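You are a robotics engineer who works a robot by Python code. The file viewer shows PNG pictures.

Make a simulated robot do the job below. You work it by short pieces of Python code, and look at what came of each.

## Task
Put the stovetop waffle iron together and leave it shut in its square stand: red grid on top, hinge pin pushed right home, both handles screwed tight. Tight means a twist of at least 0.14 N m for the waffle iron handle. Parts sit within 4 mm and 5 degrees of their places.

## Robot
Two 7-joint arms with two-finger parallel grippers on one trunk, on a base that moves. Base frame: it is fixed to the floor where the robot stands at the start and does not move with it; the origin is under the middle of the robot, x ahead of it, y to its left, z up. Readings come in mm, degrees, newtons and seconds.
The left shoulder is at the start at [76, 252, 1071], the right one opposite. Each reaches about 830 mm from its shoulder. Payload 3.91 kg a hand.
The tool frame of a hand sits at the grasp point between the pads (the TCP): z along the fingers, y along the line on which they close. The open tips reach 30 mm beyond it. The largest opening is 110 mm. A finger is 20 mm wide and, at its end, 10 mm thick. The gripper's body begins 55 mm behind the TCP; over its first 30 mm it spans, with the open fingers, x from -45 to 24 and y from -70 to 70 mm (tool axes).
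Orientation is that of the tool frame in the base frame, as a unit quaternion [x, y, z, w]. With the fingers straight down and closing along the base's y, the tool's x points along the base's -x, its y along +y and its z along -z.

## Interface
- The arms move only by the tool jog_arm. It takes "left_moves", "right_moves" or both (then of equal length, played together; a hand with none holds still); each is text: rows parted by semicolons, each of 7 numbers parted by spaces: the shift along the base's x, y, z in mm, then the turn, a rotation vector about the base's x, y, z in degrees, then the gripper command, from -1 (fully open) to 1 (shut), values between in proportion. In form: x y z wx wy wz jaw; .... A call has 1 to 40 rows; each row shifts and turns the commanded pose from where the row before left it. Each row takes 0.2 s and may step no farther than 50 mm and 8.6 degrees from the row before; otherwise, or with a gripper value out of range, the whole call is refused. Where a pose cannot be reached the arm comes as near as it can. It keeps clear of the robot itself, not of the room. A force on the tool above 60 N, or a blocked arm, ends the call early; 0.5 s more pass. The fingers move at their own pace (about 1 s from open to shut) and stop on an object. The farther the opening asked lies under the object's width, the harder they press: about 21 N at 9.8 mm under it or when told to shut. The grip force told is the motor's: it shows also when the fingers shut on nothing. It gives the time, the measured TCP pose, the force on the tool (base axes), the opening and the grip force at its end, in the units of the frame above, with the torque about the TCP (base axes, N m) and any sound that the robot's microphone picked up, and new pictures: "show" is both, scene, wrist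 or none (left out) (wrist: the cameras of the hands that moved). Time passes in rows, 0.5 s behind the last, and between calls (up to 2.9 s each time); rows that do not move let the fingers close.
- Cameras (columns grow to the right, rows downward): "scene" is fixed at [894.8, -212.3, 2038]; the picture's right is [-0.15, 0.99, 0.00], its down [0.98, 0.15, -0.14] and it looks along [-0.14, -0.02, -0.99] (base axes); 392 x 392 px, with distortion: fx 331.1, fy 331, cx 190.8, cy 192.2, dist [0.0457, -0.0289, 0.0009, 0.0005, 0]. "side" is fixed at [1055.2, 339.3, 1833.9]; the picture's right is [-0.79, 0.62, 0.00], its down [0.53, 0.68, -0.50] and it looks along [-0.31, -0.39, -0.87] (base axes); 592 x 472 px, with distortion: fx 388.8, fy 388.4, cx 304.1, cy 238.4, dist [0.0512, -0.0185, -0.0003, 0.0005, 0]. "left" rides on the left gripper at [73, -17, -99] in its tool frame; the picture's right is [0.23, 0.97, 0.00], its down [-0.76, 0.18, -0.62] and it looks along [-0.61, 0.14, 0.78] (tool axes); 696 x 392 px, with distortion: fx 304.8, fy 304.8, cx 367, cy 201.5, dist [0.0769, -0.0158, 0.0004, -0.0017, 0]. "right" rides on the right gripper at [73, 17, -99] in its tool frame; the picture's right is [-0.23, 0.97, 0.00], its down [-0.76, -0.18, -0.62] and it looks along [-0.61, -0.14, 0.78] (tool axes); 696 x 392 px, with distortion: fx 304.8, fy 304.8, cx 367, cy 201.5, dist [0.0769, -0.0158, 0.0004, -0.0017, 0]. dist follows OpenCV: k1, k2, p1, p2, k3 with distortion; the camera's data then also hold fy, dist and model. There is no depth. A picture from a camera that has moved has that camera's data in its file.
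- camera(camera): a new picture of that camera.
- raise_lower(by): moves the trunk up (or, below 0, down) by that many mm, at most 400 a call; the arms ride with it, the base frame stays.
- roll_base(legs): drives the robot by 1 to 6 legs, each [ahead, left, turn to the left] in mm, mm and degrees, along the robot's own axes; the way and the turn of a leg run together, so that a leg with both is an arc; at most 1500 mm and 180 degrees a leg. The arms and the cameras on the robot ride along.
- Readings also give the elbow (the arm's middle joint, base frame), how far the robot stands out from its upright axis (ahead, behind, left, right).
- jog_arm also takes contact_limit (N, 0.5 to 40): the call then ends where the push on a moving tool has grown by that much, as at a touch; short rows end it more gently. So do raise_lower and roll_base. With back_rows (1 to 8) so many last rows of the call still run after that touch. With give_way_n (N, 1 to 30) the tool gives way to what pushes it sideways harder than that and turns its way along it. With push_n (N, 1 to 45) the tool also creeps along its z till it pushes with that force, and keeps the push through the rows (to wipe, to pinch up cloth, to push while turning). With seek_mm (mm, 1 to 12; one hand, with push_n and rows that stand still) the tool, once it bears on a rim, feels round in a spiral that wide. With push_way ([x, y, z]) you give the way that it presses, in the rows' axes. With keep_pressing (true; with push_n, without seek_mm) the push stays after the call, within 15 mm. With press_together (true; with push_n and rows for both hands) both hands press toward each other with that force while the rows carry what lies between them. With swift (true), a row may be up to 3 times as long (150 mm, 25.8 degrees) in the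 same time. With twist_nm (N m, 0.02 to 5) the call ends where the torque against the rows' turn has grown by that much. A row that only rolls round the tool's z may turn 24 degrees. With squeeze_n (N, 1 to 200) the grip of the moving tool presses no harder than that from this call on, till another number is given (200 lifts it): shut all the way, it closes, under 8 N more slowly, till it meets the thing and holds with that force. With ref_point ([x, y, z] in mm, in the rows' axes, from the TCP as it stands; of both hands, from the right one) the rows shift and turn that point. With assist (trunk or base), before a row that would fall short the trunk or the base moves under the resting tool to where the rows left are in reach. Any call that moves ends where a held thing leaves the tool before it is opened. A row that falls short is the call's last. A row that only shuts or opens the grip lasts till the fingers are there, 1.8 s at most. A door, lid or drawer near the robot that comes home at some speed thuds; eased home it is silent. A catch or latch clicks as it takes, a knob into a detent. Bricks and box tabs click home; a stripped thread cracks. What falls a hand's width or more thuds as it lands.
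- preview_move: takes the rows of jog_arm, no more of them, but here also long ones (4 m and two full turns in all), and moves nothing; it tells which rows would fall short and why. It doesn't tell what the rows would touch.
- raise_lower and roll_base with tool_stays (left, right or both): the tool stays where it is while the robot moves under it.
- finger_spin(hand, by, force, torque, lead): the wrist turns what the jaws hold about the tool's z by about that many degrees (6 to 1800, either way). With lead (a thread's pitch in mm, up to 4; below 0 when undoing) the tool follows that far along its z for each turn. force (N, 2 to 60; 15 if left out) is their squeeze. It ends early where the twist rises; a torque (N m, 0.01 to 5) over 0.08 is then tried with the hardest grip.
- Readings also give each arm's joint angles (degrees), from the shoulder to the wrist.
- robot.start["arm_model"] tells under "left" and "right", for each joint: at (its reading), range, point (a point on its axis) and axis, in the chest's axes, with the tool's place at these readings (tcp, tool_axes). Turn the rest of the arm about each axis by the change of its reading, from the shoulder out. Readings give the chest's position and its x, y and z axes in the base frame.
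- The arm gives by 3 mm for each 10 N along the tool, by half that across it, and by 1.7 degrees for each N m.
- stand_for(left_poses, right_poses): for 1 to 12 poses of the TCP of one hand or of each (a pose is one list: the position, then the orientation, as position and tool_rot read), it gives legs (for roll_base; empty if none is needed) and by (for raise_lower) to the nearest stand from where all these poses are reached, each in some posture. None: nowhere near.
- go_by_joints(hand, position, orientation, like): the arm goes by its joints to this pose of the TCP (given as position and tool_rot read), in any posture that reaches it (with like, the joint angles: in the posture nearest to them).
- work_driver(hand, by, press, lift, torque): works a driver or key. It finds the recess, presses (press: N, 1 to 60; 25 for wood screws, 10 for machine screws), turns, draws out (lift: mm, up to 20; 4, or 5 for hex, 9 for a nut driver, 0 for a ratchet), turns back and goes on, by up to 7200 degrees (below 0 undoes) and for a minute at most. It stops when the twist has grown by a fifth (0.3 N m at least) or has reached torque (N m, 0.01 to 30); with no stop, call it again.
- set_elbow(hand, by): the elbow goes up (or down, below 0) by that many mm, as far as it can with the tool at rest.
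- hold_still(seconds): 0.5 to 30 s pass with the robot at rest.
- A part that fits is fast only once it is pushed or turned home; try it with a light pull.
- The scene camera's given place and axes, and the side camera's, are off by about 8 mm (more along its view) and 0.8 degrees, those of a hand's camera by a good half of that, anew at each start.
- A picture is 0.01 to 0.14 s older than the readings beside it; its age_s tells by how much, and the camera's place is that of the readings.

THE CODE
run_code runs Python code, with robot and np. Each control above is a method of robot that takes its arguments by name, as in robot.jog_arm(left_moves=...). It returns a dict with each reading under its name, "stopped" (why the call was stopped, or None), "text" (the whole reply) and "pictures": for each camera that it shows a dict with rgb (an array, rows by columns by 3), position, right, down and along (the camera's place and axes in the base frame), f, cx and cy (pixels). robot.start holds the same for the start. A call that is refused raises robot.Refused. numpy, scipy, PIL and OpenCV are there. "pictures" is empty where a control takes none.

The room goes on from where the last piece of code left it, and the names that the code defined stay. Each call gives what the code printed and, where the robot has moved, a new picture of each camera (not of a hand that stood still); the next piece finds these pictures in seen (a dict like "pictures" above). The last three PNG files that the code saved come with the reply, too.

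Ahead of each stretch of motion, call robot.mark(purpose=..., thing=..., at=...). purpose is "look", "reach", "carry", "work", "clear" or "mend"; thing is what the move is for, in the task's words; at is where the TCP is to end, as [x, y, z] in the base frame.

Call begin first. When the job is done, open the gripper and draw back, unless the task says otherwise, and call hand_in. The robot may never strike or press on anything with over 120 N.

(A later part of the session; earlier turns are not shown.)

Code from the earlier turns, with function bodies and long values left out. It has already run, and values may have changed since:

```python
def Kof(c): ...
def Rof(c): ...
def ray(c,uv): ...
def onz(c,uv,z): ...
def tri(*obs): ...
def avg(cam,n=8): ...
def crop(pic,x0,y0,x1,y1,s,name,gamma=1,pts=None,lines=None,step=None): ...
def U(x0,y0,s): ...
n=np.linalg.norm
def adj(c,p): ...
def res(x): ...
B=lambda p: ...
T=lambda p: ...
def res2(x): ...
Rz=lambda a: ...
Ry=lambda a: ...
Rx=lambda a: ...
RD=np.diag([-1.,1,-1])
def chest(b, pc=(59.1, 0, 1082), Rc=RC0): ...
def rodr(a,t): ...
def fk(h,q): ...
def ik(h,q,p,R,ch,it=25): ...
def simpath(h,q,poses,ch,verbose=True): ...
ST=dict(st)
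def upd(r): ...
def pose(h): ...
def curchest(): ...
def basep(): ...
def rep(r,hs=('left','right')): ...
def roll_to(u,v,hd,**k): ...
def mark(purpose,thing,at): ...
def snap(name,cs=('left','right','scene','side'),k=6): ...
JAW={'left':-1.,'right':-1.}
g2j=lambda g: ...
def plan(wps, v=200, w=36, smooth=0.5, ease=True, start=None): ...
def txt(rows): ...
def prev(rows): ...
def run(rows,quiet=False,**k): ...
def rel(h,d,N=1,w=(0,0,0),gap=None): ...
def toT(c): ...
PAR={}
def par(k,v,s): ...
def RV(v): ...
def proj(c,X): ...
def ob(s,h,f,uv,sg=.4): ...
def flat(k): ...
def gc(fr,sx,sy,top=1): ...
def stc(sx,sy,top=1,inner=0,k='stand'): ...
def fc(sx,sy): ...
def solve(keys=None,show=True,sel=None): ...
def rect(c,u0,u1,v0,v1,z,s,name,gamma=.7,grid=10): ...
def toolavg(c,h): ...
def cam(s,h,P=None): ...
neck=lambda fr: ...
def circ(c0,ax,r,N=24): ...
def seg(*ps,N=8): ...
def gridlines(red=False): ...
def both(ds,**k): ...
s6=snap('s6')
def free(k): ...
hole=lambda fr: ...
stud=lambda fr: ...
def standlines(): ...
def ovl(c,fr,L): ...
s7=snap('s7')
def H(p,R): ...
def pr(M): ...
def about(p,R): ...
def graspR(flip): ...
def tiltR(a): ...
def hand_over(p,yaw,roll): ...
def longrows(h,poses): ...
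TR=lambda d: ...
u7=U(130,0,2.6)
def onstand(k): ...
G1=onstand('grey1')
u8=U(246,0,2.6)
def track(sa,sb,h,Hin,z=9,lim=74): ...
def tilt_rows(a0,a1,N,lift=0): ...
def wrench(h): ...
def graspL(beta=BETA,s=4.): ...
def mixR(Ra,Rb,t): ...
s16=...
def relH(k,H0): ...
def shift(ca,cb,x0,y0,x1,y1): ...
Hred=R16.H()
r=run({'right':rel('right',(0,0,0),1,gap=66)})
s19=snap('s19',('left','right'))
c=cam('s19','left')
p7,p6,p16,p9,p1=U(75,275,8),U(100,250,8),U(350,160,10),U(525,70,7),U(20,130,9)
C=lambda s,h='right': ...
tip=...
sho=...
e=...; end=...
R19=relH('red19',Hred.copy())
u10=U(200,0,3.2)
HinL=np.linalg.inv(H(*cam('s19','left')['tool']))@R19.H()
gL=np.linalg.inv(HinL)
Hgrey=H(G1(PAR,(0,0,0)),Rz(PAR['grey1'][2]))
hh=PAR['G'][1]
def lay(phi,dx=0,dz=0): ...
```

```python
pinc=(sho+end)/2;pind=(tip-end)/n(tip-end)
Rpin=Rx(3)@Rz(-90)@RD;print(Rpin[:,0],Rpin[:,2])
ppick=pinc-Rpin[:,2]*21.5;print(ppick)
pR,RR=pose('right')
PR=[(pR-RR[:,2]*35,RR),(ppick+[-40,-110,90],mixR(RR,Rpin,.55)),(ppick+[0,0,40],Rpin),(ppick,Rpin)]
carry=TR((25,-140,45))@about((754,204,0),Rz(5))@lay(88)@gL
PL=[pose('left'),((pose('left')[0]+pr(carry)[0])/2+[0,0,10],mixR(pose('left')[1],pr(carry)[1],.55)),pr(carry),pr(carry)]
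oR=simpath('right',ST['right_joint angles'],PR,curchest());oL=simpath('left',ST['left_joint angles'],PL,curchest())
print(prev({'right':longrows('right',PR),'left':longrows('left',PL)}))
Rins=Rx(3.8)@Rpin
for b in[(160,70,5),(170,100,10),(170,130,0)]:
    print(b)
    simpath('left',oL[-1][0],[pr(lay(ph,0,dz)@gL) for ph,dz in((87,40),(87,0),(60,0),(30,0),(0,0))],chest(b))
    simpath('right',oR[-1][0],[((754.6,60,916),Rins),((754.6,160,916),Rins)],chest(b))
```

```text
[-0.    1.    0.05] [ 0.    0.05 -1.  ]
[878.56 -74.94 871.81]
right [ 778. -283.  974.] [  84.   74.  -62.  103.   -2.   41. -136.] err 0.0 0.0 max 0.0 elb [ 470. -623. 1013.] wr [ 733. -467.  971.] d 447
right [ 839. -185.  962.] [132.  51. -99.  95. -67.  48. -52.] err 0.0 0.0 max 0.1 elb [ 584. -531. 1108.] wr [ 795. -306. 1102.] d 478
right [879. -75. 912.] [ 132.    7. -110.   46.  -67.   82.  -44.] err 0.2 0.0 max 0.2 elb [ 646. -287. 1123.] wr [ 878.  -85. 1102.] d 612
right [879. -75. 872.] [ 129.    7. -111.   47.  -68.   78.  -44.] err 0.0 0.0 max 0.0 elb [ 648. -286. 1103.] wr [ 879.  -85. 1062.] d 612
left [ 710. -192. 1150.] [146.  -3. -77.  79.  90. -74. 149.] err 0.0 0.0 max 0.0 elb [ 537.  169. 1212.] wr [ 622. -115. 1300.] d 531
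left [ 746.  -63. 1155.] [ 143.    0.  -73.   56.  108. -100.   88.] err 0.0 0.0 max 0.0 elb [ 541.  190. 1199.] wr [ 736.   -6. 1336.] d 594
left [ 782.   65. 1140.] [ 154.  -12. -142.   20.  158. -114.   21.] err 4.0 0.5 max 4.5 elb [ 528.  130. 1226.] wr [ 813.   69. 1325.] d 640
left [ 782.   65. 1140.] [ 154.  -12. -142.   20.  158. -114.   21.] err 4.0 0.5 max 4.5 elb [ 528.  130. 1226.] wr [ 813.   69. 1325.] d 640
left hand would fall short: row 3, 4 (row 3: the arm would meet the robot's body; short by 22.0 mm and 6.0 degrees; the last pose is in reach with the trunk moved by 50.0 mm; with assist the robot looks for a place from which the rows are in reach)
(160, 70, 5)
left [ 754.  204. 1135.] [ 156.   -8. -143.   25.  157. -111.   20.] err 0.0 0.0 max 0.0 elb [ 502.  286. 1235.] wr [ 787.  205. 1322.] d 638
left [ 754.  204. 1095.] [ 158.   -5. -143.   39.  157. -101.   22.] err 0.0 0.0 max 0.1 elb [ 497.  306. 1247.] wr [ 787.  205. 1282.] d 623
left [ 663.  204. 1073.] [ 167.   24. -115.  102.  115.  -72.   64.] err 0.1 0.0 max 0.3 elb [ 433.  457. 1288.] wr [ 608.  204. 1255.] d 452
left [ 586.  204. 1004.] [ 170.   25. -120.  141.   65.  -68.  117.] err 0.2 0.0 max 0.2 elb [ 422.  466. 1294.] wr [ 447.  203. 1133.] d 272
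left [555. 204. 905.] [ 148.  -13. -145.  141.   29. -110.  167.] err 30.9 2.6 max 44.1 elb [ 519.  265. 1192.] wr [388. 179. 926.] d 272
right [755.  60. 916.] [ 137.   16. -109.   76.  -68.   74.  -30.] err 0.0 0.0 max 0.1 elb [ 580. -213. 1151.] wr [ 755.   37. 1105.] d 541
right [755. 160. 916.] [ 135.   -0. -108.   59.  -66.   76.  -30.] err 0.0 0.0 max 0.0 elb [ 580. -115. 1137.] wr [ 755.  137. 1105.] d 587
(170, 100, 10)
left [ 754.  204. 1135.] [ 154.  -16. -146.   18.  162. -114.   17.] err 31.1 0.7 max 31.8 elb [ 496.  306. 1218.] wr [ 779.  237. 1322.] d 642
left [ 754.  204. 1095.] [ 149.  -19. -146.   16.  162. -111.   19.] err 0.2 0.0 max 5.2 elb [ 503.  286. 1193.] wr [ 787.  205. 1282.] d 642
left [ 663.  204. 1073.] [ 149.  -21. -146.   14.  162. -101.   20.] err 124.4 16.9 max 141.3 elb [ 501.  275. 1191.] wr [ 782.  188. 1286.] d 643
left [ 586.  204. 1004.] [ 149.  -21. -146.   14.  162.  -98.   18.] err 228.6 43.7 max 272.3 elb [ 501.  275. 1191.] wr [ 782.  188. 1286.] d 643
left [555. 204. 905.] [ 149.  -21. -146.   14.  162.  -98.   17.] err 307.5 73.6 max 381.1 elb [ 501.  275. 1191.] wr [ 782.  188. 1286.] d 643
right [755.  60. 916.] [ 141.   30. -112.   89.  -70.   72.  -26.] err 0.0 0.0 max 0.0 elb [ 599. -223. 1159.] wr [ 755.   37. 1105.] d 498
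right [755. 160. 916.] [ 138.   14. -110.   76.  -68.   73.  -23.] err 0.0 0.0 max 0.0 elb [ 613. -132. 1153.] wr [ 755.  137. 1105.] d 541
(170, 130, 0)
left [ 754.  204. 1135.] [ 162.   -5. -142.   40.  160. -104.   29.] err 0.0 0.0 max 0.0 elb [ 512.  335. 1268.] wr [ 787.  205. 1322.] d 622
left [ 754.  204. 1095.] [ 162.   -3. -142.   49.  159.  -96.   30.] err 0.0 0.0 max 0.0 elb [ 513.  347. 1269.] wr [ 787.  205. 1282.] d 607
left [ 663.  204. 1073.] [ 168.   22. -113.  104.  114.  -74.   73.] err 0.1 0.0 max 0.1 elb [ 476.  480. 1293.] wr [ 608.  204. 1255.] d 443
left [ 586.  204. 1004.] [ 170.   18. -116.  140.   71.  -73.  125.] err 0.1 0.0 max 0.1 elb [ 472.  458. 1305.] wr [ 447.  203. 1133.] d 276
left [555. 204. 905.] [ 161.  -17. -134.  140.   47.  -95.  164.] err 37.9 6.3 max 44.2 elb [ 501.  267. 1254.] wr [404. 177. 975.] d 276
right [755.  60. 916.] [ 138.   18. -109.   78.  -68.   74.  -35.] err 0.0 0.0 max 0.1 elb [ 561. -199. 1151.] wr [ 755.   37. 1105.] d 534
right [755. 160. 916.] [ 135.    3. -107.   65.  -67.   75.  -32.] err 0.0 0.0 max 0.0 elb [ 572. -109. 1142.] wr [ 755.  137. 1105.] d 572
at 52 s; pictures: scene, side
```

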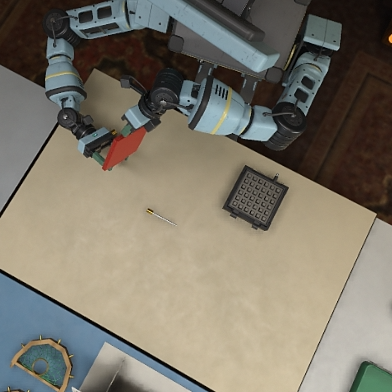

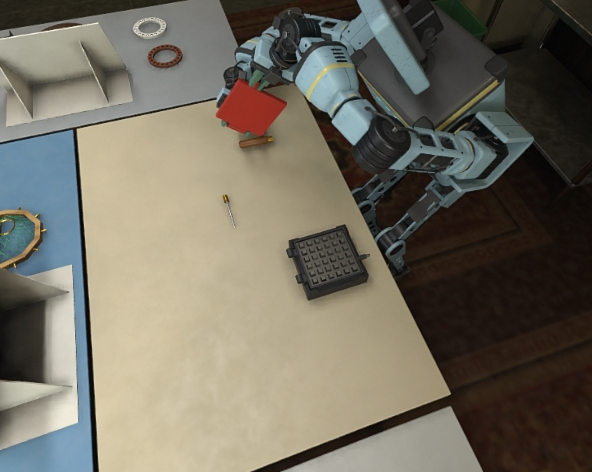

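```python
def chest_h(b,h):
    f=1-h/180;return chest(b,(59*f,0,1082+h),Ry(31.7*f))
def emu(poses,ch):
    M=H(*curchest())@np.linalg.inv(H(*ch));return [pr(M@H(*x)) for x in poses]
arc=[pr(lay(ph,-8 if ph>10 else 0,dz)@gL) for ph,dz in((85,40),(85,0),(65,0),(45,0),(30,0),(15,0),(0,0))]
pinp=[((754.6,50,950),Rins)]*7
for h in(0,100,170):
  for b in[(150,30,5),(190,-10,15),(180,40,10),(220,-20,20),(220,-40,10)]:
    ch=chest_h(b,h)
    pl=emu(arc+arc[-1:]*2,ch);prr=emu([((780,-50,960),Rins)]*7+[((754.6,60,916),Rins),((754.6,160,916),Rins)],ch)
    print(h,b,prev({'left':longrows('left',[pose('left')]*2+pl),'right':longrows('right',PR[:2]+prr)})[:260])
```

```text
0 (150, 30, 5) left hand would fall short: row 8, 9, 10, 11 (row 8: joint 4 at its end (1 is at the shoulder); short by 49.0 mm and 14.0 degrees; the last pose is in reach with the trunk moved by 50.0 mm; with assist the robot looks for a place from which the rows are in rea
0 (190, -10, 15) left hand would fall short: row 8, 9, 10, 11 (row 8: joint 4 at its end (1 is at the shoulder); short by 52.0 mm and 14.0 degrees; the last pose is in reach with the trunk moved by 100.0 mm; with assist the robot looks for a place from which the rows are in re
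0 (180, 40, 10) left hand would fall short: row 8, 9, 10, 11 (row 8: joint 4 at its end (1 is at the shoulder); short by 51.0 mm and 14.0 degrees; the last pose is in reach with the trunk moved by 50.0 mm; with assist the robot looks for a place from which the rows are in rea
0 (220, -20, 20) left hand would fall short: row 7, 8, 9, 10, 11 (row 7: joint 4 at its end (1 is at the shoulder); short by 5.0 mm and 1.0 degrees; the last pose is in reach with the trunk moved by 100.0 mm; with assist the robot looks for a place from which the rows are in r
0 (220, -40, 10) left hand would fall short: row 7, 8, 9, 10, 11 (row 7: joint 4 at its end (1 is at the shoulder); short by 31.0 mm and 8.0 degrees; the last pose is in reach with the trunk moved by 100.0 mm; with assist the robot looks for a place from which the rows are in 
100 (150, 30, 5) right hand would fall short: row 11 (row 11: the arm would meet the robot's body; short by 15.0 mm and 0.0 degrees; the last pose is in reach with the trunk moved by -150.0 mm; with assist the robot looks for a place from which the rows are in reach)
100 (190, -10, 15) every row is in reach
100 (180, 40, 10) every row is in reach
100 (220, -20, 20) left hand would fall short: row 8, 9 (row 8: joint 4 at its end (1 is at the shoulder); short by 32.0 mm and 10.0 degrees; another posture of the arm reaches the last pose; with assist the robot looks for a place from which the rows are in reach)
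100 (220, -40, 10) left hand would fall short: row 7, 8, 9, 10, 11 (row 7: joint 4 at its end (1 is at the shoulder); short by 27.0 mm and 8.0 degrees; another posture of the arm reaches the last pose; with assist the robot looks for a place from which the rows are in reach)
170 (150, 30, 5) right hand would fall short: row 11 (row 11: the arm is stretched; short by 76.0 mm and 0.0 degrees; the last pose is in reach with the trunk moved by -150.0 mm; with assist the robot looks for a place from which the rows are in reach)
170 (190, -10, 15) every row is in reach
170 (180, 40, 10) every row is in reach
170 (220, -20, 20) every row is in reach
170 (220, -40, 10) right hand would fall short: row 11 (row 11: the arm would meet the robot's body; short by 19.0 mm and 0.0 degrees; the last pose is in reach with the trunk moved by -100.0 mm; with assist the robot looks for a place from which the rows are in reach)
at 52 s; pictures: scene, side
```

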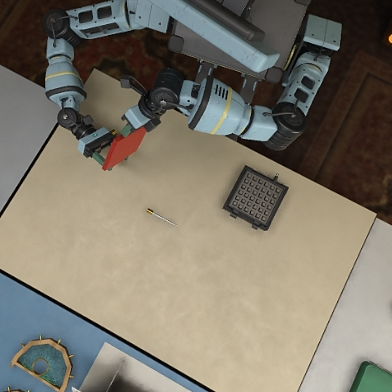

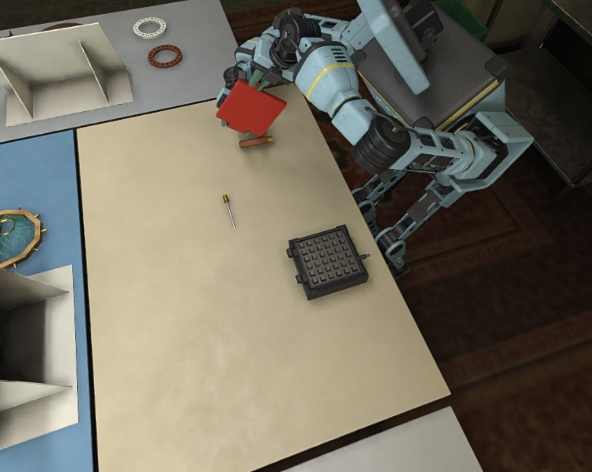

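```python
carry=TR((-15,-130,35))@about((754,204,0),Rz(-2))@lay(87)@gL
pl,Rl=pose('left');pc_,Rc_=pr(carry)
Hred=H(pl,Rl)@HinL
# keep the plate upright on the way: middle pose from yaw and roll
mid=hand_over((0,0,0),-54,104)@gL
WL=[(pl,Rl,None),((pl+pc_)/2+[0,0,8],mid[:3,:3],None),(pc_,Rc_,None)]
WR=[(pR-RR[:,2]*32-RR[:,1]*2,RR,80),(ppick+[-45,-125,85],mixR(RR,Rpin,.5),60),(ppick+[0,0,42],Rpin,42)]
JAW['right']=g2j(80)
rows=plan({'left':WL,'right':WR},v=[45,150,150],w=30,smooth=.25);print(len(rows['left']),prev(rows))
R_=Rl
for x in rows['left']:
    R_=RV(x[3:6])@R_;print(round(float(np.degrees(np.arcsin((R_@HinL[:3,2])[2]))),1),end=' ')
if prev(rows).startswith('every'):
    mark('reach','hinge pin',ppick)
    r=run(rows);wrench('left');s20=snap('s20',('left','right'))
    c=cam('s20','left');crop(c,200,0,600,230,3.2,'a.png',.7)
    c=cam('s20','right');crop(c,250,0,500,230,4,'b.png',.8,pts=proj(c,np.array([end,sho,(sho+tip)/2])))
```

```text
21 every row is in reach
2.7 2.7 2.7 2.7 2.1 1.1 0.3 -0.2 -0.6 -0.7 -0.5 -0.1 -0.7 -1.5 -2.2 -2.6 -3.0 -3.1 -3.1 -3.1 -3.0 t 57.7 stopped: None
  TEXT ["left joints allow a turn about the tool's z of: [210.0, -140.0]", "right joints allow a turn about the tool's z of: [220.0, -130.0]"]
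  left p [ 737.13   73.26 1131.4 ] z [-0.186, -0.009, -0.982] y [0.03, 0.999, -0.015] F [ 0.13 -0.38  0.3 ] M [-0.13  0.01  0.02] gap 12.6 gf 20.9 q [ 148.    8.  -91.   52.  117. -115.   39.]
  right p [878.59 -77.89 912.8 ] z [-0.0, 0.052, -0.999] y [1.0, -0.002, -0.0] F [0.5  0.07 0.  ] M [0.02 0.03 0.01] gap 42.2 gf 0.1 q [ 132.    7. -110.   46.  -68.   82.  -44.]
  tool-axes F [-0.09 -0.38 -0.32] M at pad [0.12 0.   0.  ]
at 58 s; pictures: scene, right, left, side, a.png, b.png
```

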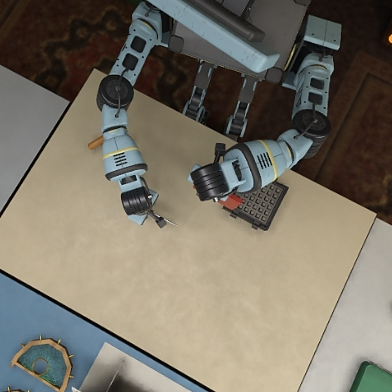

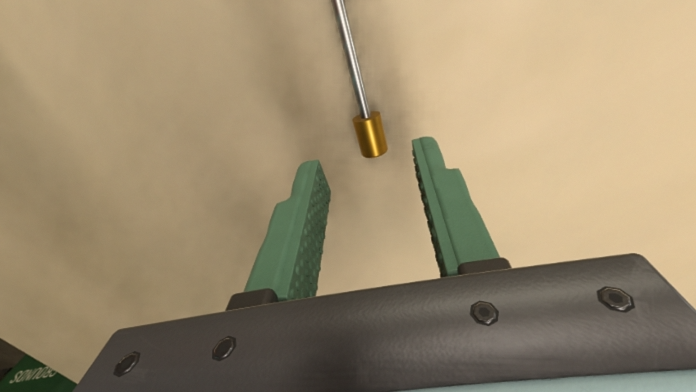

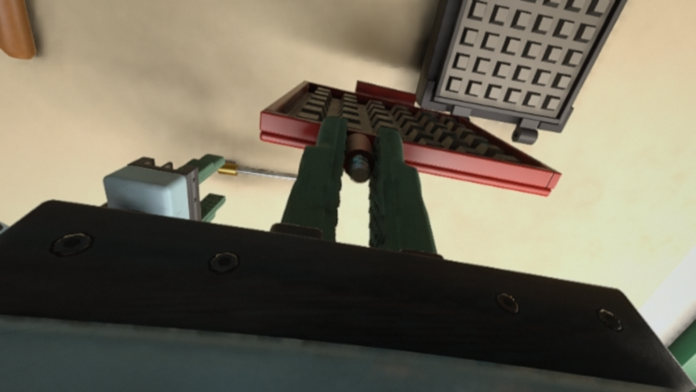

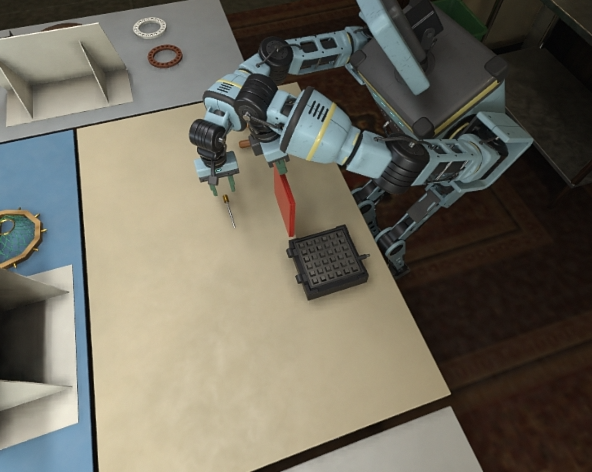

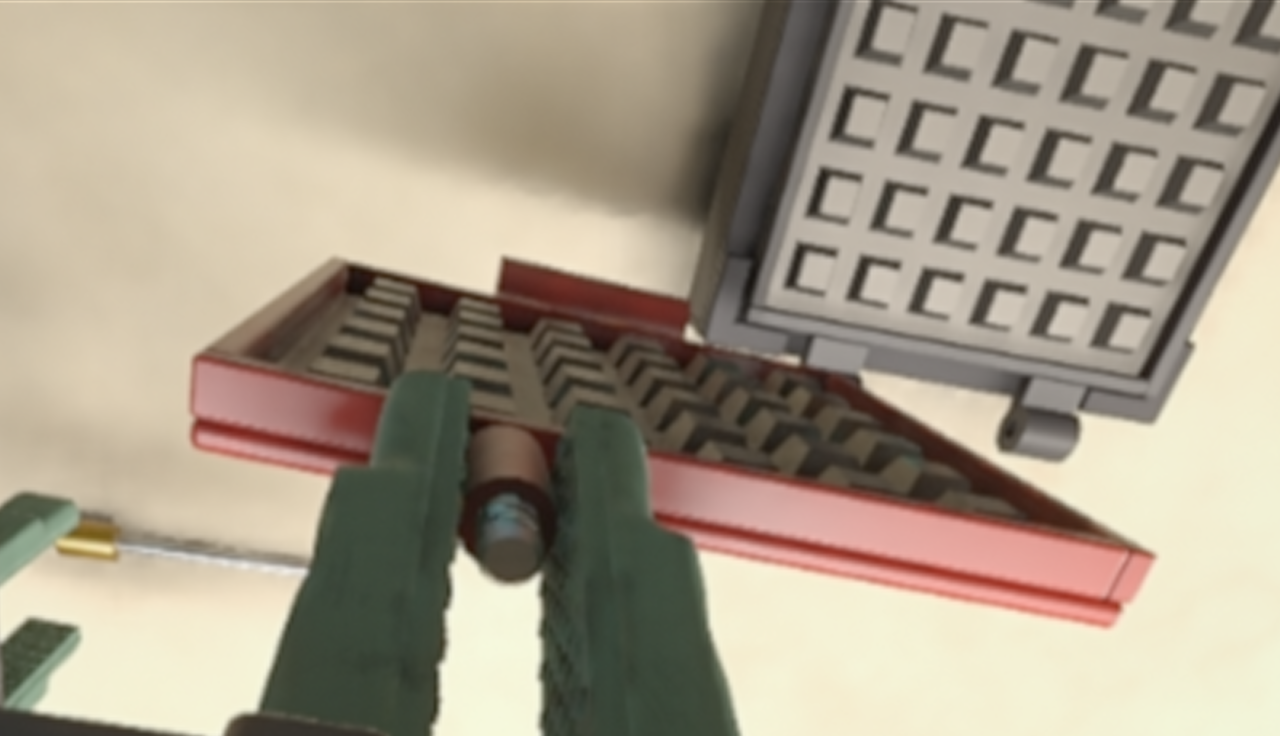

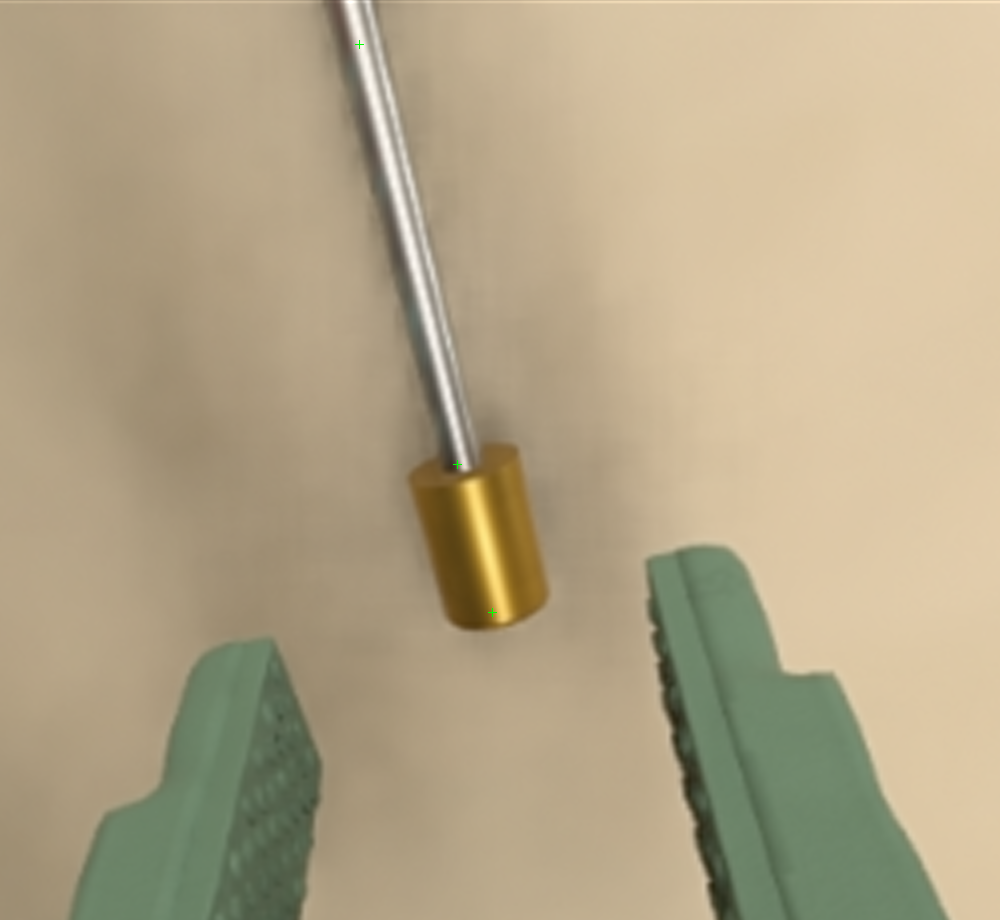

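```python
c=cam('s20','right');u11=U(250,0,4)
a=onz(c,u11(463,462),848.6);b_=onz(c,u11(497,605),850);m_=onz(c,u11(355,2),845.5);print(a,b_,m_,c['tool'][0])
ppick=(a+b_)/2-Rpin[:,2]*22.2+[0,-1,0];d=ppick-c['tool'][0];print(d)
r=run({'right':rel('right',d,9,gap=34)},contact_limit=5)
s21=snap('s21',('right',))
r=run({'right':rel('right',(0,0,0),1,gap=0)});s22=snap('s22',('left','right'))
c=cam('s22','right');crop(c,250,0,500,230,4,'b.png',.8)
```

```text
[879.27 -62.99 848.6 ] [879.37 -84.34 850.  ] [879.15 -10.69 845.5 ] [878.04 -76.73 912.85]
[  1.28   0.9  -41.38]
t 60.0 stopped: None
  TEXT ["right joints allow a turn about the tool's z of: [220.0, -120.0]"]
  right p [880.81 -76.36 871.  ] z [-0.002, 0.053, -0.999] y [1.0, -0.002, -0.002] F [ 0.46  0.8  -0.1 ] M [-0.03 -0.01  0.02] gap 34.3 gf 0.0 q [ 128.    7. -110.   46.  -69.   79.  -44.]
t 60.7 stopped: None
  TEXT ["right joints allow a turn about the tool's z of: [220.0, -120.0]"]
  right p [881.03 -76.07 870.9 ] z [-0.002, 0.053, -0.999] y [1.0, -0.002, -0.002] F [-0.42  0.28 -0.1 ] M [0.04 0.01 0.  ] gap 14.9 gf 21.2 q [ 128.    7. -110.   45.  -69.   79.  -45.]
at 61 s; pictures: scene, right, side, b.png
```

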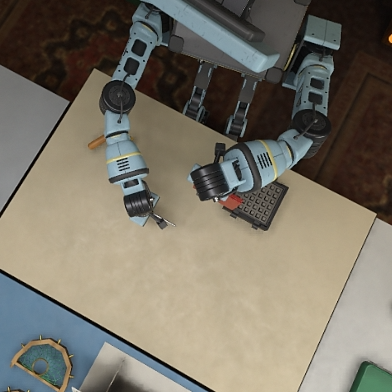

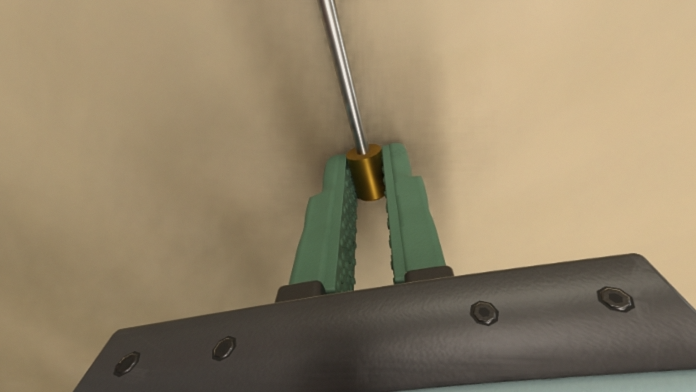

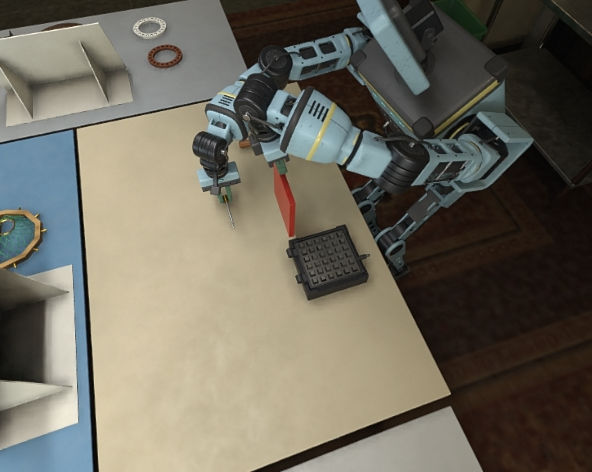

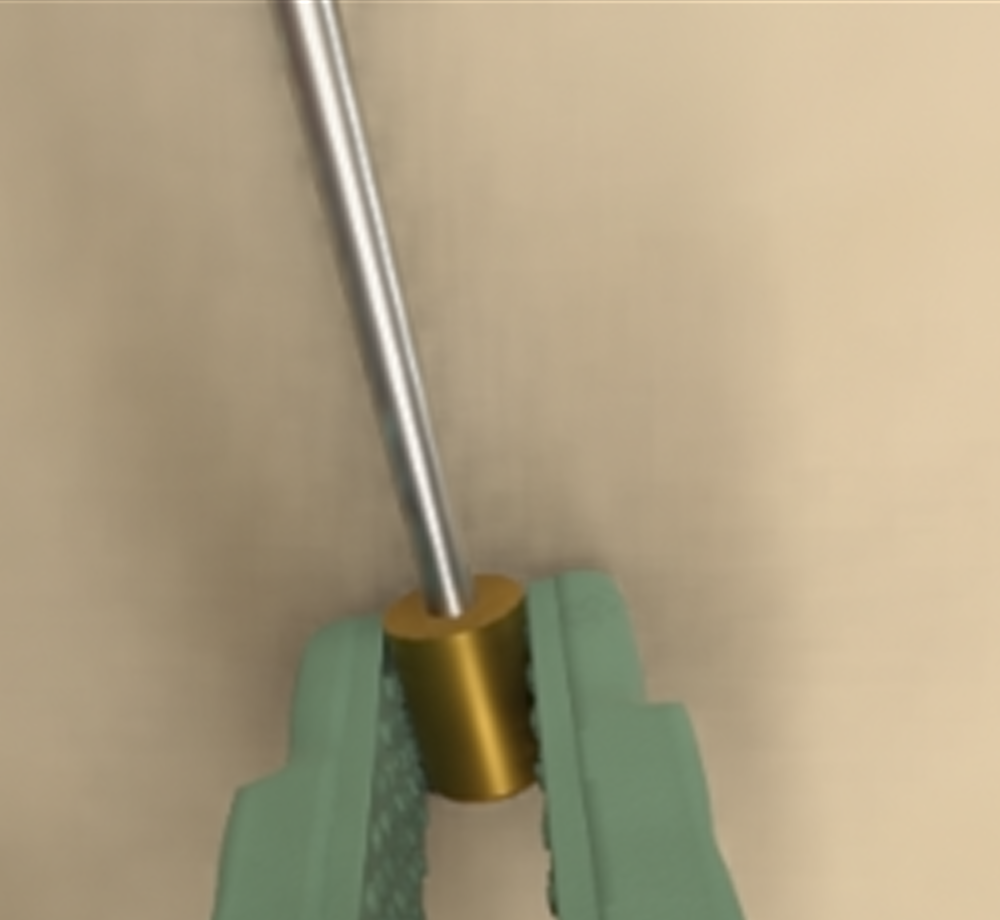

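```python
Tp=H(*cam('s22','right')['tool'])
mark('carry','hinge pin',(754,60,916))
r=run(plan({'right':[(pose('right')[0]+[0,0,25],None,None),((800,-165,945),Rins,None)]},v=[80,170]))
s23=snap('s23',('right',));print(shift(s22['right'],s23['right'],335,60,365,130))
mark('carry','red grid',(750,204,1095))
r=upd(robot.raise_lower(by=130,tool_stays='both'));rep(r);print(curchest(),basep(),ST['trunk travel left (down, up)'])
```

```text
t 62.7 stopped: None
  TEXT ["right joints allow a turn about the tool's z of: [220.0, -140.0]"]
  right p [ 799.45 -164.15  946.  ] z [0.001, 0.116, -0.993] y [1.0, 0.004, 0.002] F [-0.6   0.21  0.2 ] M [ 0.   -0.01  0.01] gap 14.9 gf 21.2 q [ 143.   32. -111.   87.  -68.   76.  -31.]
[ 0.24 -0.32]
t 65.3 stopped: None
  left p [ 737.22   73.29 1130.9 ] z [-0.184, -0.008, -0.983] y [0.03, 0.999, -0.014] F [-0.72 -0.36 -0.3 ] M [-0.14 -0.02  0.02] gap 12.6 gf 21.3 q [ 124.    9. -100.   57.  114. -101.   36.]
  right p [ 800.57 -164.61  944.8 ] z [-0.002, 0.116, -0.993] y [1.0, 0.005, -0.001] F [-0.52  0.88 -0.2 ] M [-0.04 -0.04  0.01] gap 14.9 gf 21.4 q [ 117.   26. -119.   76.  -71.   63.  -38.]
(array([ 222.2 ,  -90.94, 1214.3 ]), array([[ 0.94, -0.17,  0.31],
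       [ 0.16,  0.99,  0.05],
       [-0.32,  0.  ,  0.95]])) [202.03 -94.48   9.8 ] [-465.0, 49.0]
at 65 s; pictures: scene, right, side
```

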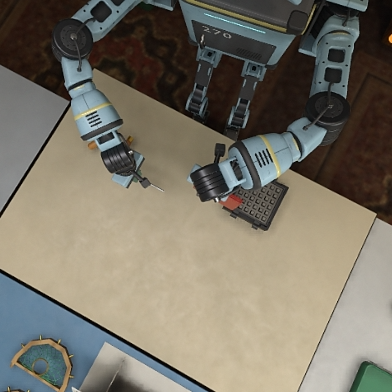

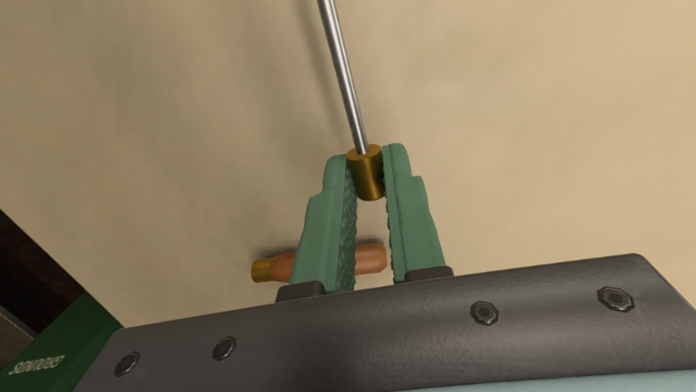

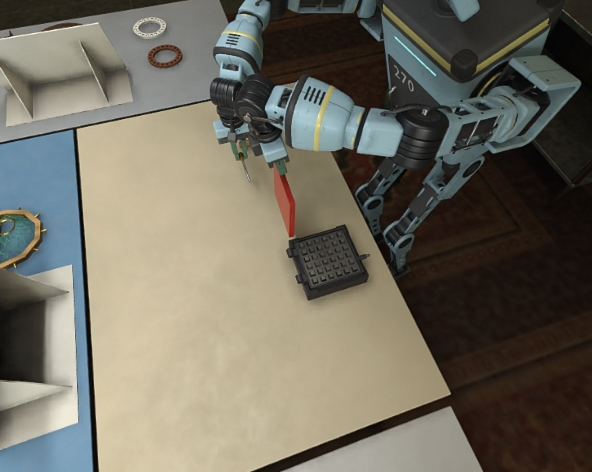

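```python
def chest_b(b):
    b0=basep();return pr(H((b[0],b[1],0),Rz(b[2]))@np.linalg.inv(H((b0[0],b0[1],0),Rz(b0[2])))@H(*curchest()))
RH=Ry(-90)@RD  # pointing +u, camera below
print(RH)
for b in[(185,30,12),(170,20,15),(170,0,20),(150,40,12),(190,-10,15)]:
    ch=chest_b(b)
    pl=emu(arc+arc[-1:]*2+[((430,204,900),RH),((460,204,900),RH),((430,264,888),RH),((460,264,888),RH)],ch);prr=emu([((790,-30,945),Rins)]*7+[((754.6,60,916),Rins),((754.6,160,916),Rins)]+[((680,200,945),Rins)]*4,ch)
    print(b,prev({'left':longrows('left',pl),'right':longrows('right',prr)})[:400])
    simpath('left',ST['left_joint angles'],[arc[1],arc[3],arc[6],((430,204,900),RH),((430,264,888),RH)],ch)
```

```text
[[-0.  0.  1.]
 [ 0.  1.  0.]
 [-1.  0. -0.]]
(185, 30, 12) every row is in reach
left [ 739.  204. 1095.] [ 121.    4. -101.   51.  111.  -97.   34.] err 0.0 0.0 max 0.0 elb [ 493.  349. 1275.] wr [ 766.  205. 1283.] d 604
left [ 612.  204. 1043.] [ 129.   30. -112.  125.   64.  -67.   91.] err 0.1 0.0 max 0.1 elb [ 423.  483. 1303.] wr [ 511.  204. 1205.] d 350
left [555. 204. 905.] [  98.   20. -140.  128.  -22. -104.  127.] err 0.1 0.0 max 0.1 elb [ 455.  440. 1125.] wr [369. 203. 948.] d 337
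left [430. 204. 900.] [  69.   29. -137.  130.  -65. -115.  105.] err 0.0 0.0 max 0.2 elb [ 357.  471. 1002.] wr [240. 204. 900.] d 326
left [430. 264. 888.] [  74.   39. -143.  130.  -68. -110.  114.] err 0.0 0.0 max 0.0 elb [ 335.  519. 1034.] wr [240. 264. 888.] d 328
(170, 20, 15) every row is in reach
left [ 739.  204. 1095.] [ 119.   -6. -102.   33.  110.  -99.   23.] err 0.0 0.0 max 0.1 elb [ 472.  297. 1263.] wr [ 766.  205. 1283.] d 631
left [ 612.  204. 1043.] [ 128.   27. -112.  119.   66.  -64.   86.] err 0.1 0.0 max 0.2 elb [ 395.  472. 1303.] wr [ 511.  204. 1205.] d 375
left [555. 204. 905.] [  97.   21. -136.  124.  -23.  -96.  124.] err 0.1 0.0 max 0.2 elb [ 414.  451. 1125.] wr [369. 203. 948.] d 352
left [430. 204. 900.] [  77.   26. -141.  129.  -58. -114.  111.] err 0.0 0.0 max 0.1 elb [ 353.  462. 1028.] wr [240. 204. 900.] d 330
left [430. 264. 888.] [  79.   37. -144.  128.  -64. -107.  118.] err 0.0 0.0 max 0.0 elb [ 315.  515. 1052.] wr [240. 264. 888.] d 334
(170, 0, 20) left hand would fall short: row 1, 2 (row 1: the arm is stretched; short by 20.0 mm and 2.0 degrees; another posture of the arm reaches the last pose; with assist the robot looks for a place from which the rows are in reach)
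left [ 739.  204. 1095.] [ 118.  -15. -102.   19.  109. -101.   14.] err 8.5 0.5 max 9.0 elb [ 452.  250. 1254.] wr [ 756.  205. 1284.] d 641
left [ 612.  204. 1043.] [ 128.   24. -112.  115.   67.  -61.   80.] err 0.1 0.0 max 0.1 elb [ 366.  458. 1302.] wr [ 511.  204. 1205.] d 393
left [555. 204. 905.] [  95.   24. -132.  122.  -27.  -87.  120.] err 0.1 0.0 max 0.2 elb [ 365.  460. 1118.] wr [369. 203. 948.] d 363
left [430. 204. 900.] [  83.   24. -145.  128.  -55. -111.  117.] err 0.0 0.0 max 0.0 elb [ 336.  454. 1053.] wr [240. 204. 900.] d 333
left [430. 264. 888.] [  83.   38. -145.  127.  -63. -100.  122.] err 0.0 0.0 max 0.0 elb [ 280.  510. 1070.] wr [240. 264. 888.] d 342
(150, 40, 12) left hand would fall short: row 1 (row 1: the arm is stretched; short by 5.0 mm and 0.0 degrees; another posture of the arm reaches the last pose; with assist the robot looks for a place from which the rows are in reach)
left [ 739.  204. 1095.] [ 118.  -10. -103.   22.  109. -101.   20.] err 0.2 0.0 max 0.2 elb [ 467.  278. 1256.] wr [ 765.  205. 1283.] d 640
left [ 612.  204. 1043.] [ 129.   26. -113.  117.   66.  -64.   88.] err 0.1 0.0 max 0.1 elb [ 401.  473. 1306.] wr [ 511.  204. 1205.] d 386
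left [555. 204. 905.] [  99.   18. -137.  122.  -18.  -98.  128.] err 0.1 0.0 max 0.1 elb [ 428.  441. 1136.] wr [369. 203. 948.] d 361
left [430. 204. 900.] [  73.   27. -134.  128.  -58. -112.  108.] err 0.0 0.0 max 0.2 elb [ 342.  472. 1014.] wr [240. 204. 900.] d 337
left [430. 264. 888.] [  77.   36. -140.  127.  -61. -108.  116.] err 0.0 0.0 max 0.0 elb [ 320.  519. 1042.] wr [240. 264. 888.] d 338
(190, -10, 15) every row is in reach
left [ 739.  204. 1095.] [ 121.    4. -102.   48.  110.  -97.   29.] err 0.0 0.0 max 0.0 elb [ 481.  324. 1273.] wr [ 766.  205. 1283.] d 608
left [ 612.  204. 1043.] [ 127.   34. -111.  125.   64.  -66.   84.] err 0.1 0.0 max 0.1 elb [ 390.  474. 1292.] wr [ 511.  204. 1205.] d 351
left [555. 204. 905.] [  93.   31. -134.  128.  -31.  -93.  119.] err 0.1 0.0 max 0.2 elb [ 394.  465. 1110.] wr [369. 203. 948.] d 335
left [430. 204. 900.] [  76.   33. -143.  131.  -65. -112.  111.] err 0.1 0.0 max 0.1 elb [ 342.  464. 1032.] wr [240. 204. 900.] d 320
left [430. 264. 888.] [  78.   45. -146.  129.  -69. -104.  120.] err 0.0 0.0 max 0.0 elb [ 301.  511. 1063.] wr [240. 264. 888.] d 330
at 65 s; pictures: scene, side
```

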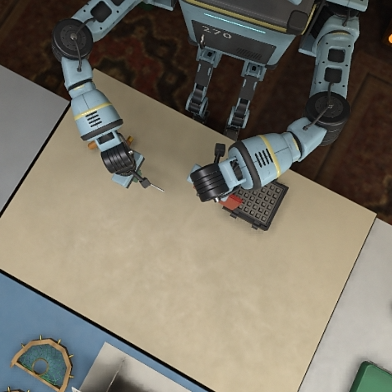

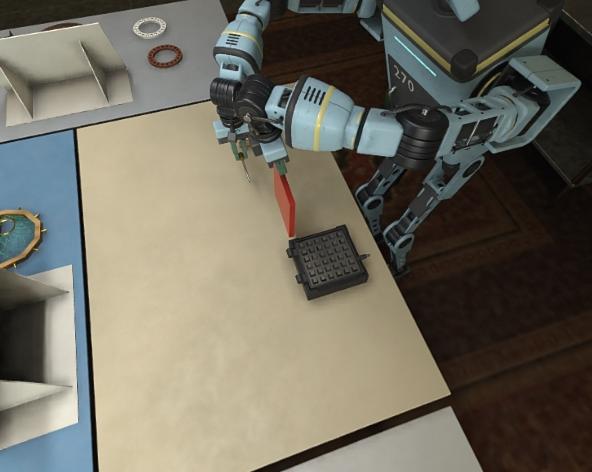

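```python
r=roll_to(187,12,13.5);rep(r);print(basep())
s24=snap('s24',('left',));print(shift(s19['left'],s24['left'],295,75,420,112))
tg=lay(84,-5,21)@gL
r=run(plan({'left':[pr(tg)+(None,)]},v=60,start={'left':cam('s24','left')['tool']}));s25=snap('s25',('left',));wrench('left')
c=cam('s25','left');Hred=H(*c['tool'])@HinL;fr=lambda P,x:(Hred@np.r_[x,1])[:3]
print(np.linalg.inv(Hgrey)@Hred@[94.1,0,hh,1],(Hgrey[:3,:3].T@Hred[:3,1]).round(4).tolist())
crop(c,270,0,510,160,5.4,'a.png',.6,lines=ovl(c,fr,gridlines(True))+ovl(c,G1,gridlines()));crop(c,270,0,510,160,5.4,'b.png',.6)
```

```text
t 67.1 stopped: None
  left p [ 709.68  214.29 1132.2 ] z [-0.18, -0.022, -0.983] y [-0.037, 0.999, -0.016] F [ 0.56  0.52 -0.7 ] M [-0.14 -0.02  0.03] gap 12.6 gf 21.2 q [ 124.    9. -100.   57.  114. -101.   36.]
  right p [789.41 -18.98 945.3 ] z [-0.007, 0.117, -0.993] y [0.998, 0.069, 0.001] F [-0.18 -0.38 -0.9 ] M [0.02 0.01 0.01] gap 14.9 gf 21.1 q [ 117.   26. -119.   76.  -71.   63.  -38.]
[186.3   13.14  13.6 ]
[-1.01  1.47]
t 68.5 stopped: None
  TEXT ["left joints allow a turn about the tool's z of: [200.0, -150.0]"]
  left p [ 737.12  206.29 1116.  ] z [-0.125, -0.003, -0.992] y [-0.002, 1.0, -0.003] F [ 0.29 -0.22 -0.3 ] M [-0.15  0.09  0.01] gap 12.6 gf 21.0 q [ 122.    4. -100.   50.  110.  -98.   31.]
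  tool-axes F [-0.32 -0.22  0.26] M at pad [0.14 0.09 0.01]
[88.46  1.03 33.7   1.  ] [-0.0006, -1.0, 0.0024]
at 68 s; pictures: scene, right, left, side, a.png, b.png
```

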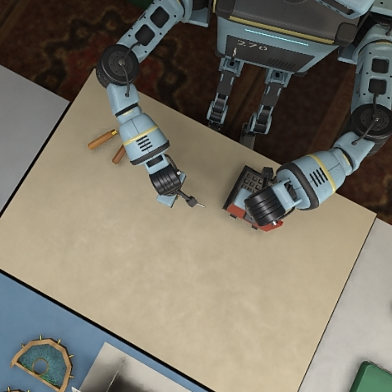

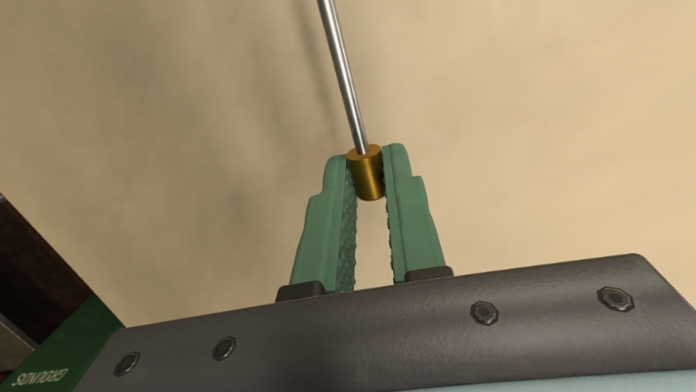

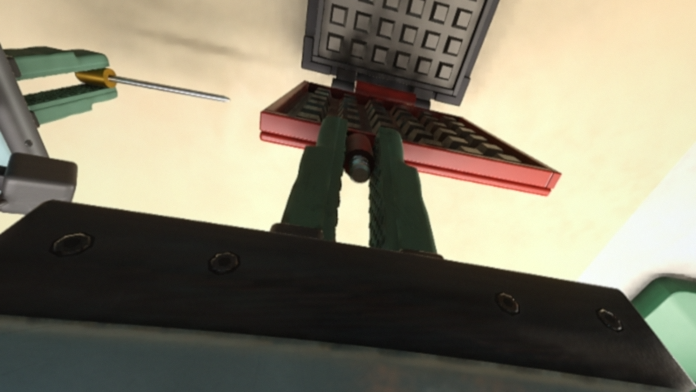

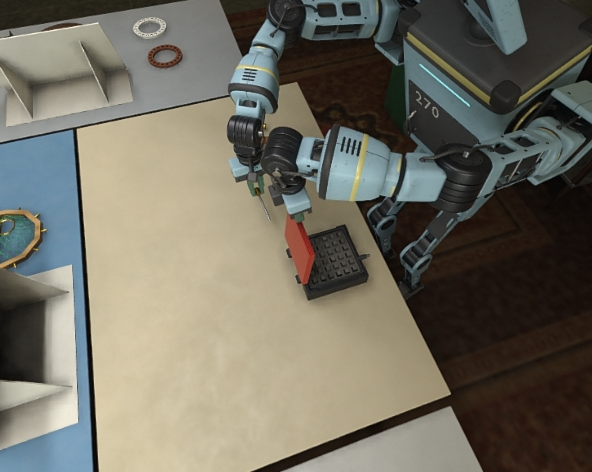

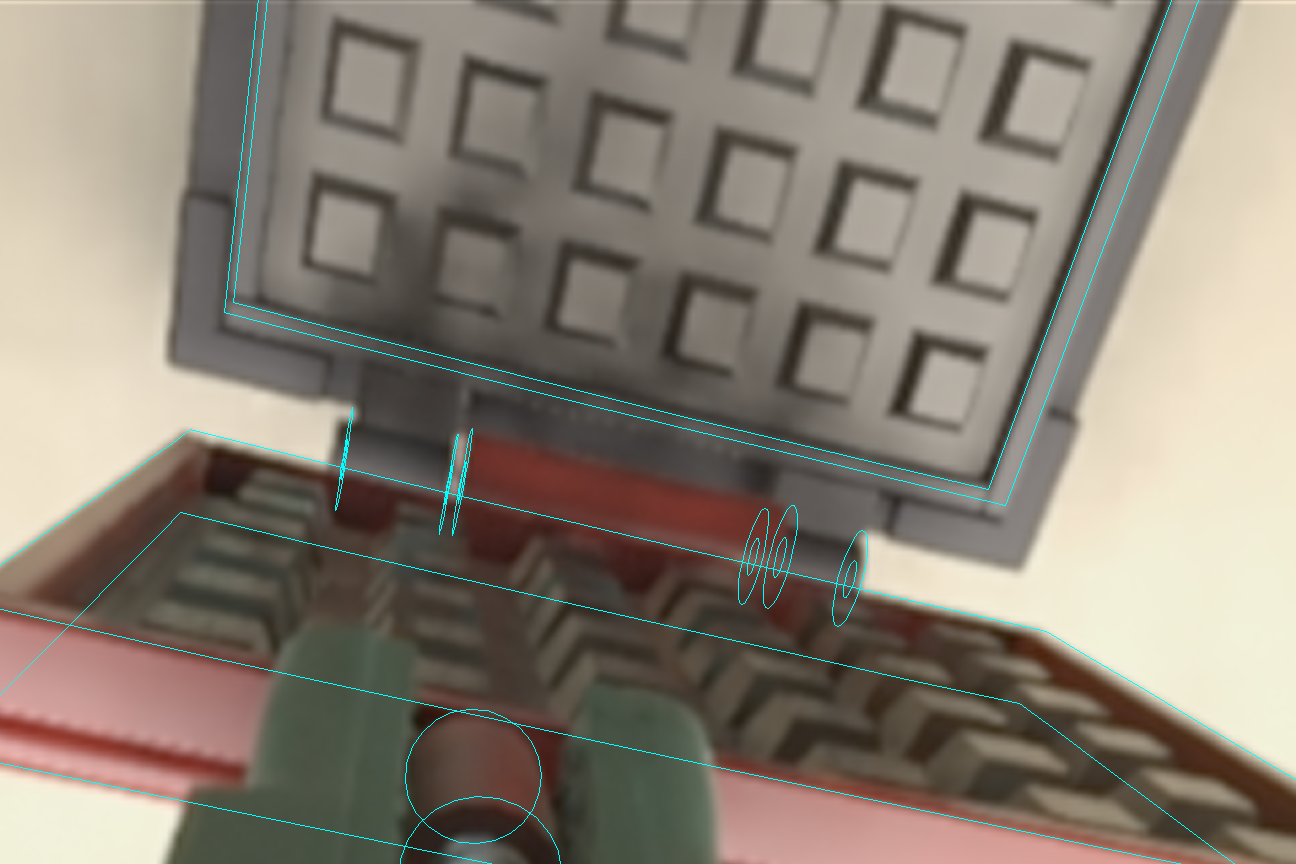

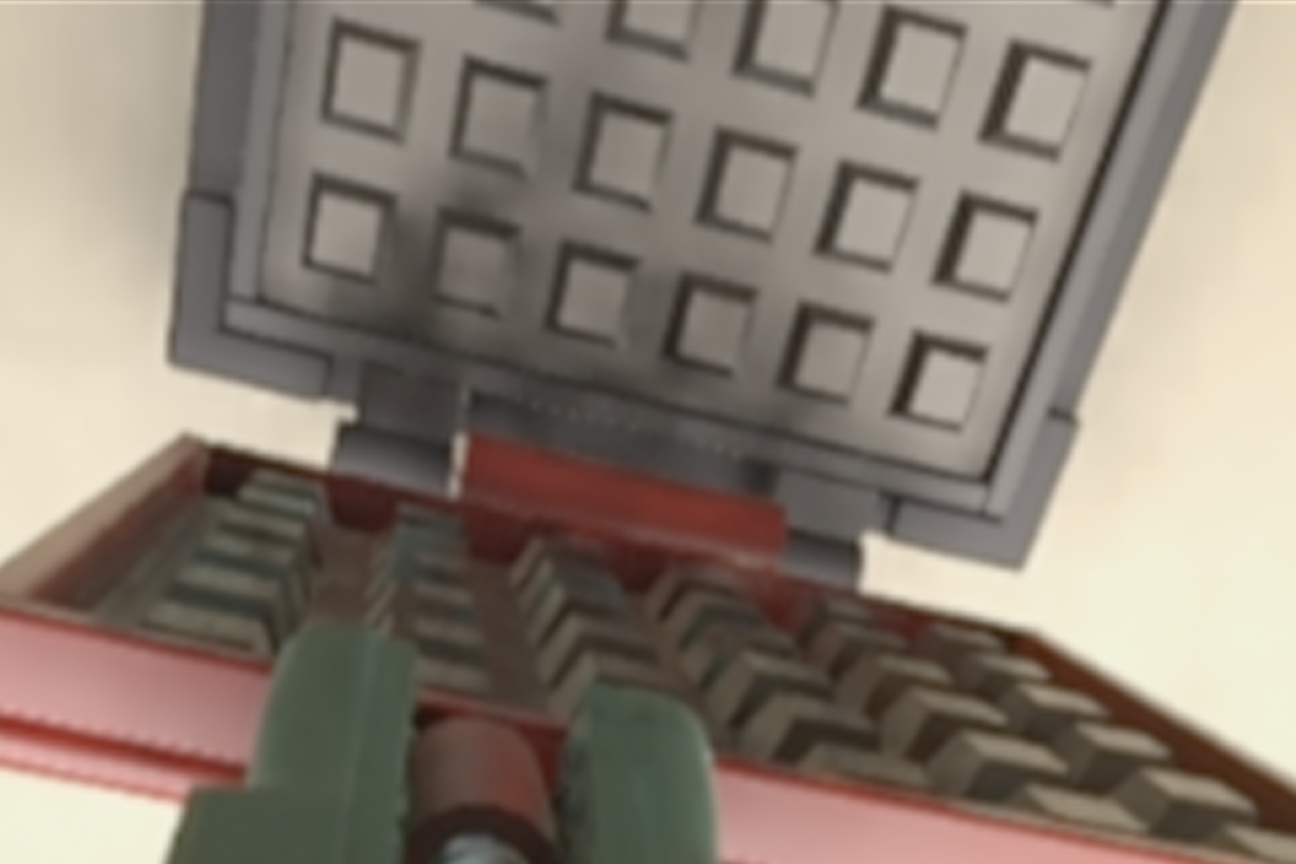

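```python
mark('carry','red grid',pr(lay(0)@gL)[0])
r=run({'left':rel('left',(-1.5,-.9,-1.5),1)+rel('left',(-1,0,-21.5),6)},contact_limit=2.5);s26=snap('s26',('left',));wrench('left')
def redrel(s):
    global Hred
    c=cam(s,'left');Hred=H(*c['tool'])@HinL;M=np.linalg.inv(Hgrey)@Hred
    print('axis d',(M@[94.1,0,hh,1])[:3]-[94.1,0,hh],'phi %.1f'%np.degrees(np.arctan2(-M[2,0],M[0,0])),'y',M[:3,1].round(4).tolist());return c
c=redrel('s26');crop(c,270,0,510,160,5.4,'b.png',.6)
```

```text
t 70.3 stopped: None
  TEXT ["left joints allow a turn about the tool's z of: [200.0, -140.0]"]
  left p [ 735.38  204.61 1092.3 ] z [-0.125, -0.005, -0.992] y [-0.002, 1.0, -0.005] F [-0.34 -0.23 -0.5 ] M [-0.16  0.01  0.02] gap 12.6 gf 21.1 q [ 120.    6. -100.   53.  109.  -96.   33.]
  tool-axes F [ 0.28 -0.22  0.54] M at pad [0.16 0.   0.  ]
axis d [-9.34 -0.57 -3.32] phi 84.2 y [-0.0006, -1.0, 0.0036]
at 70 s; pictures: scene, left, side, b.png
```

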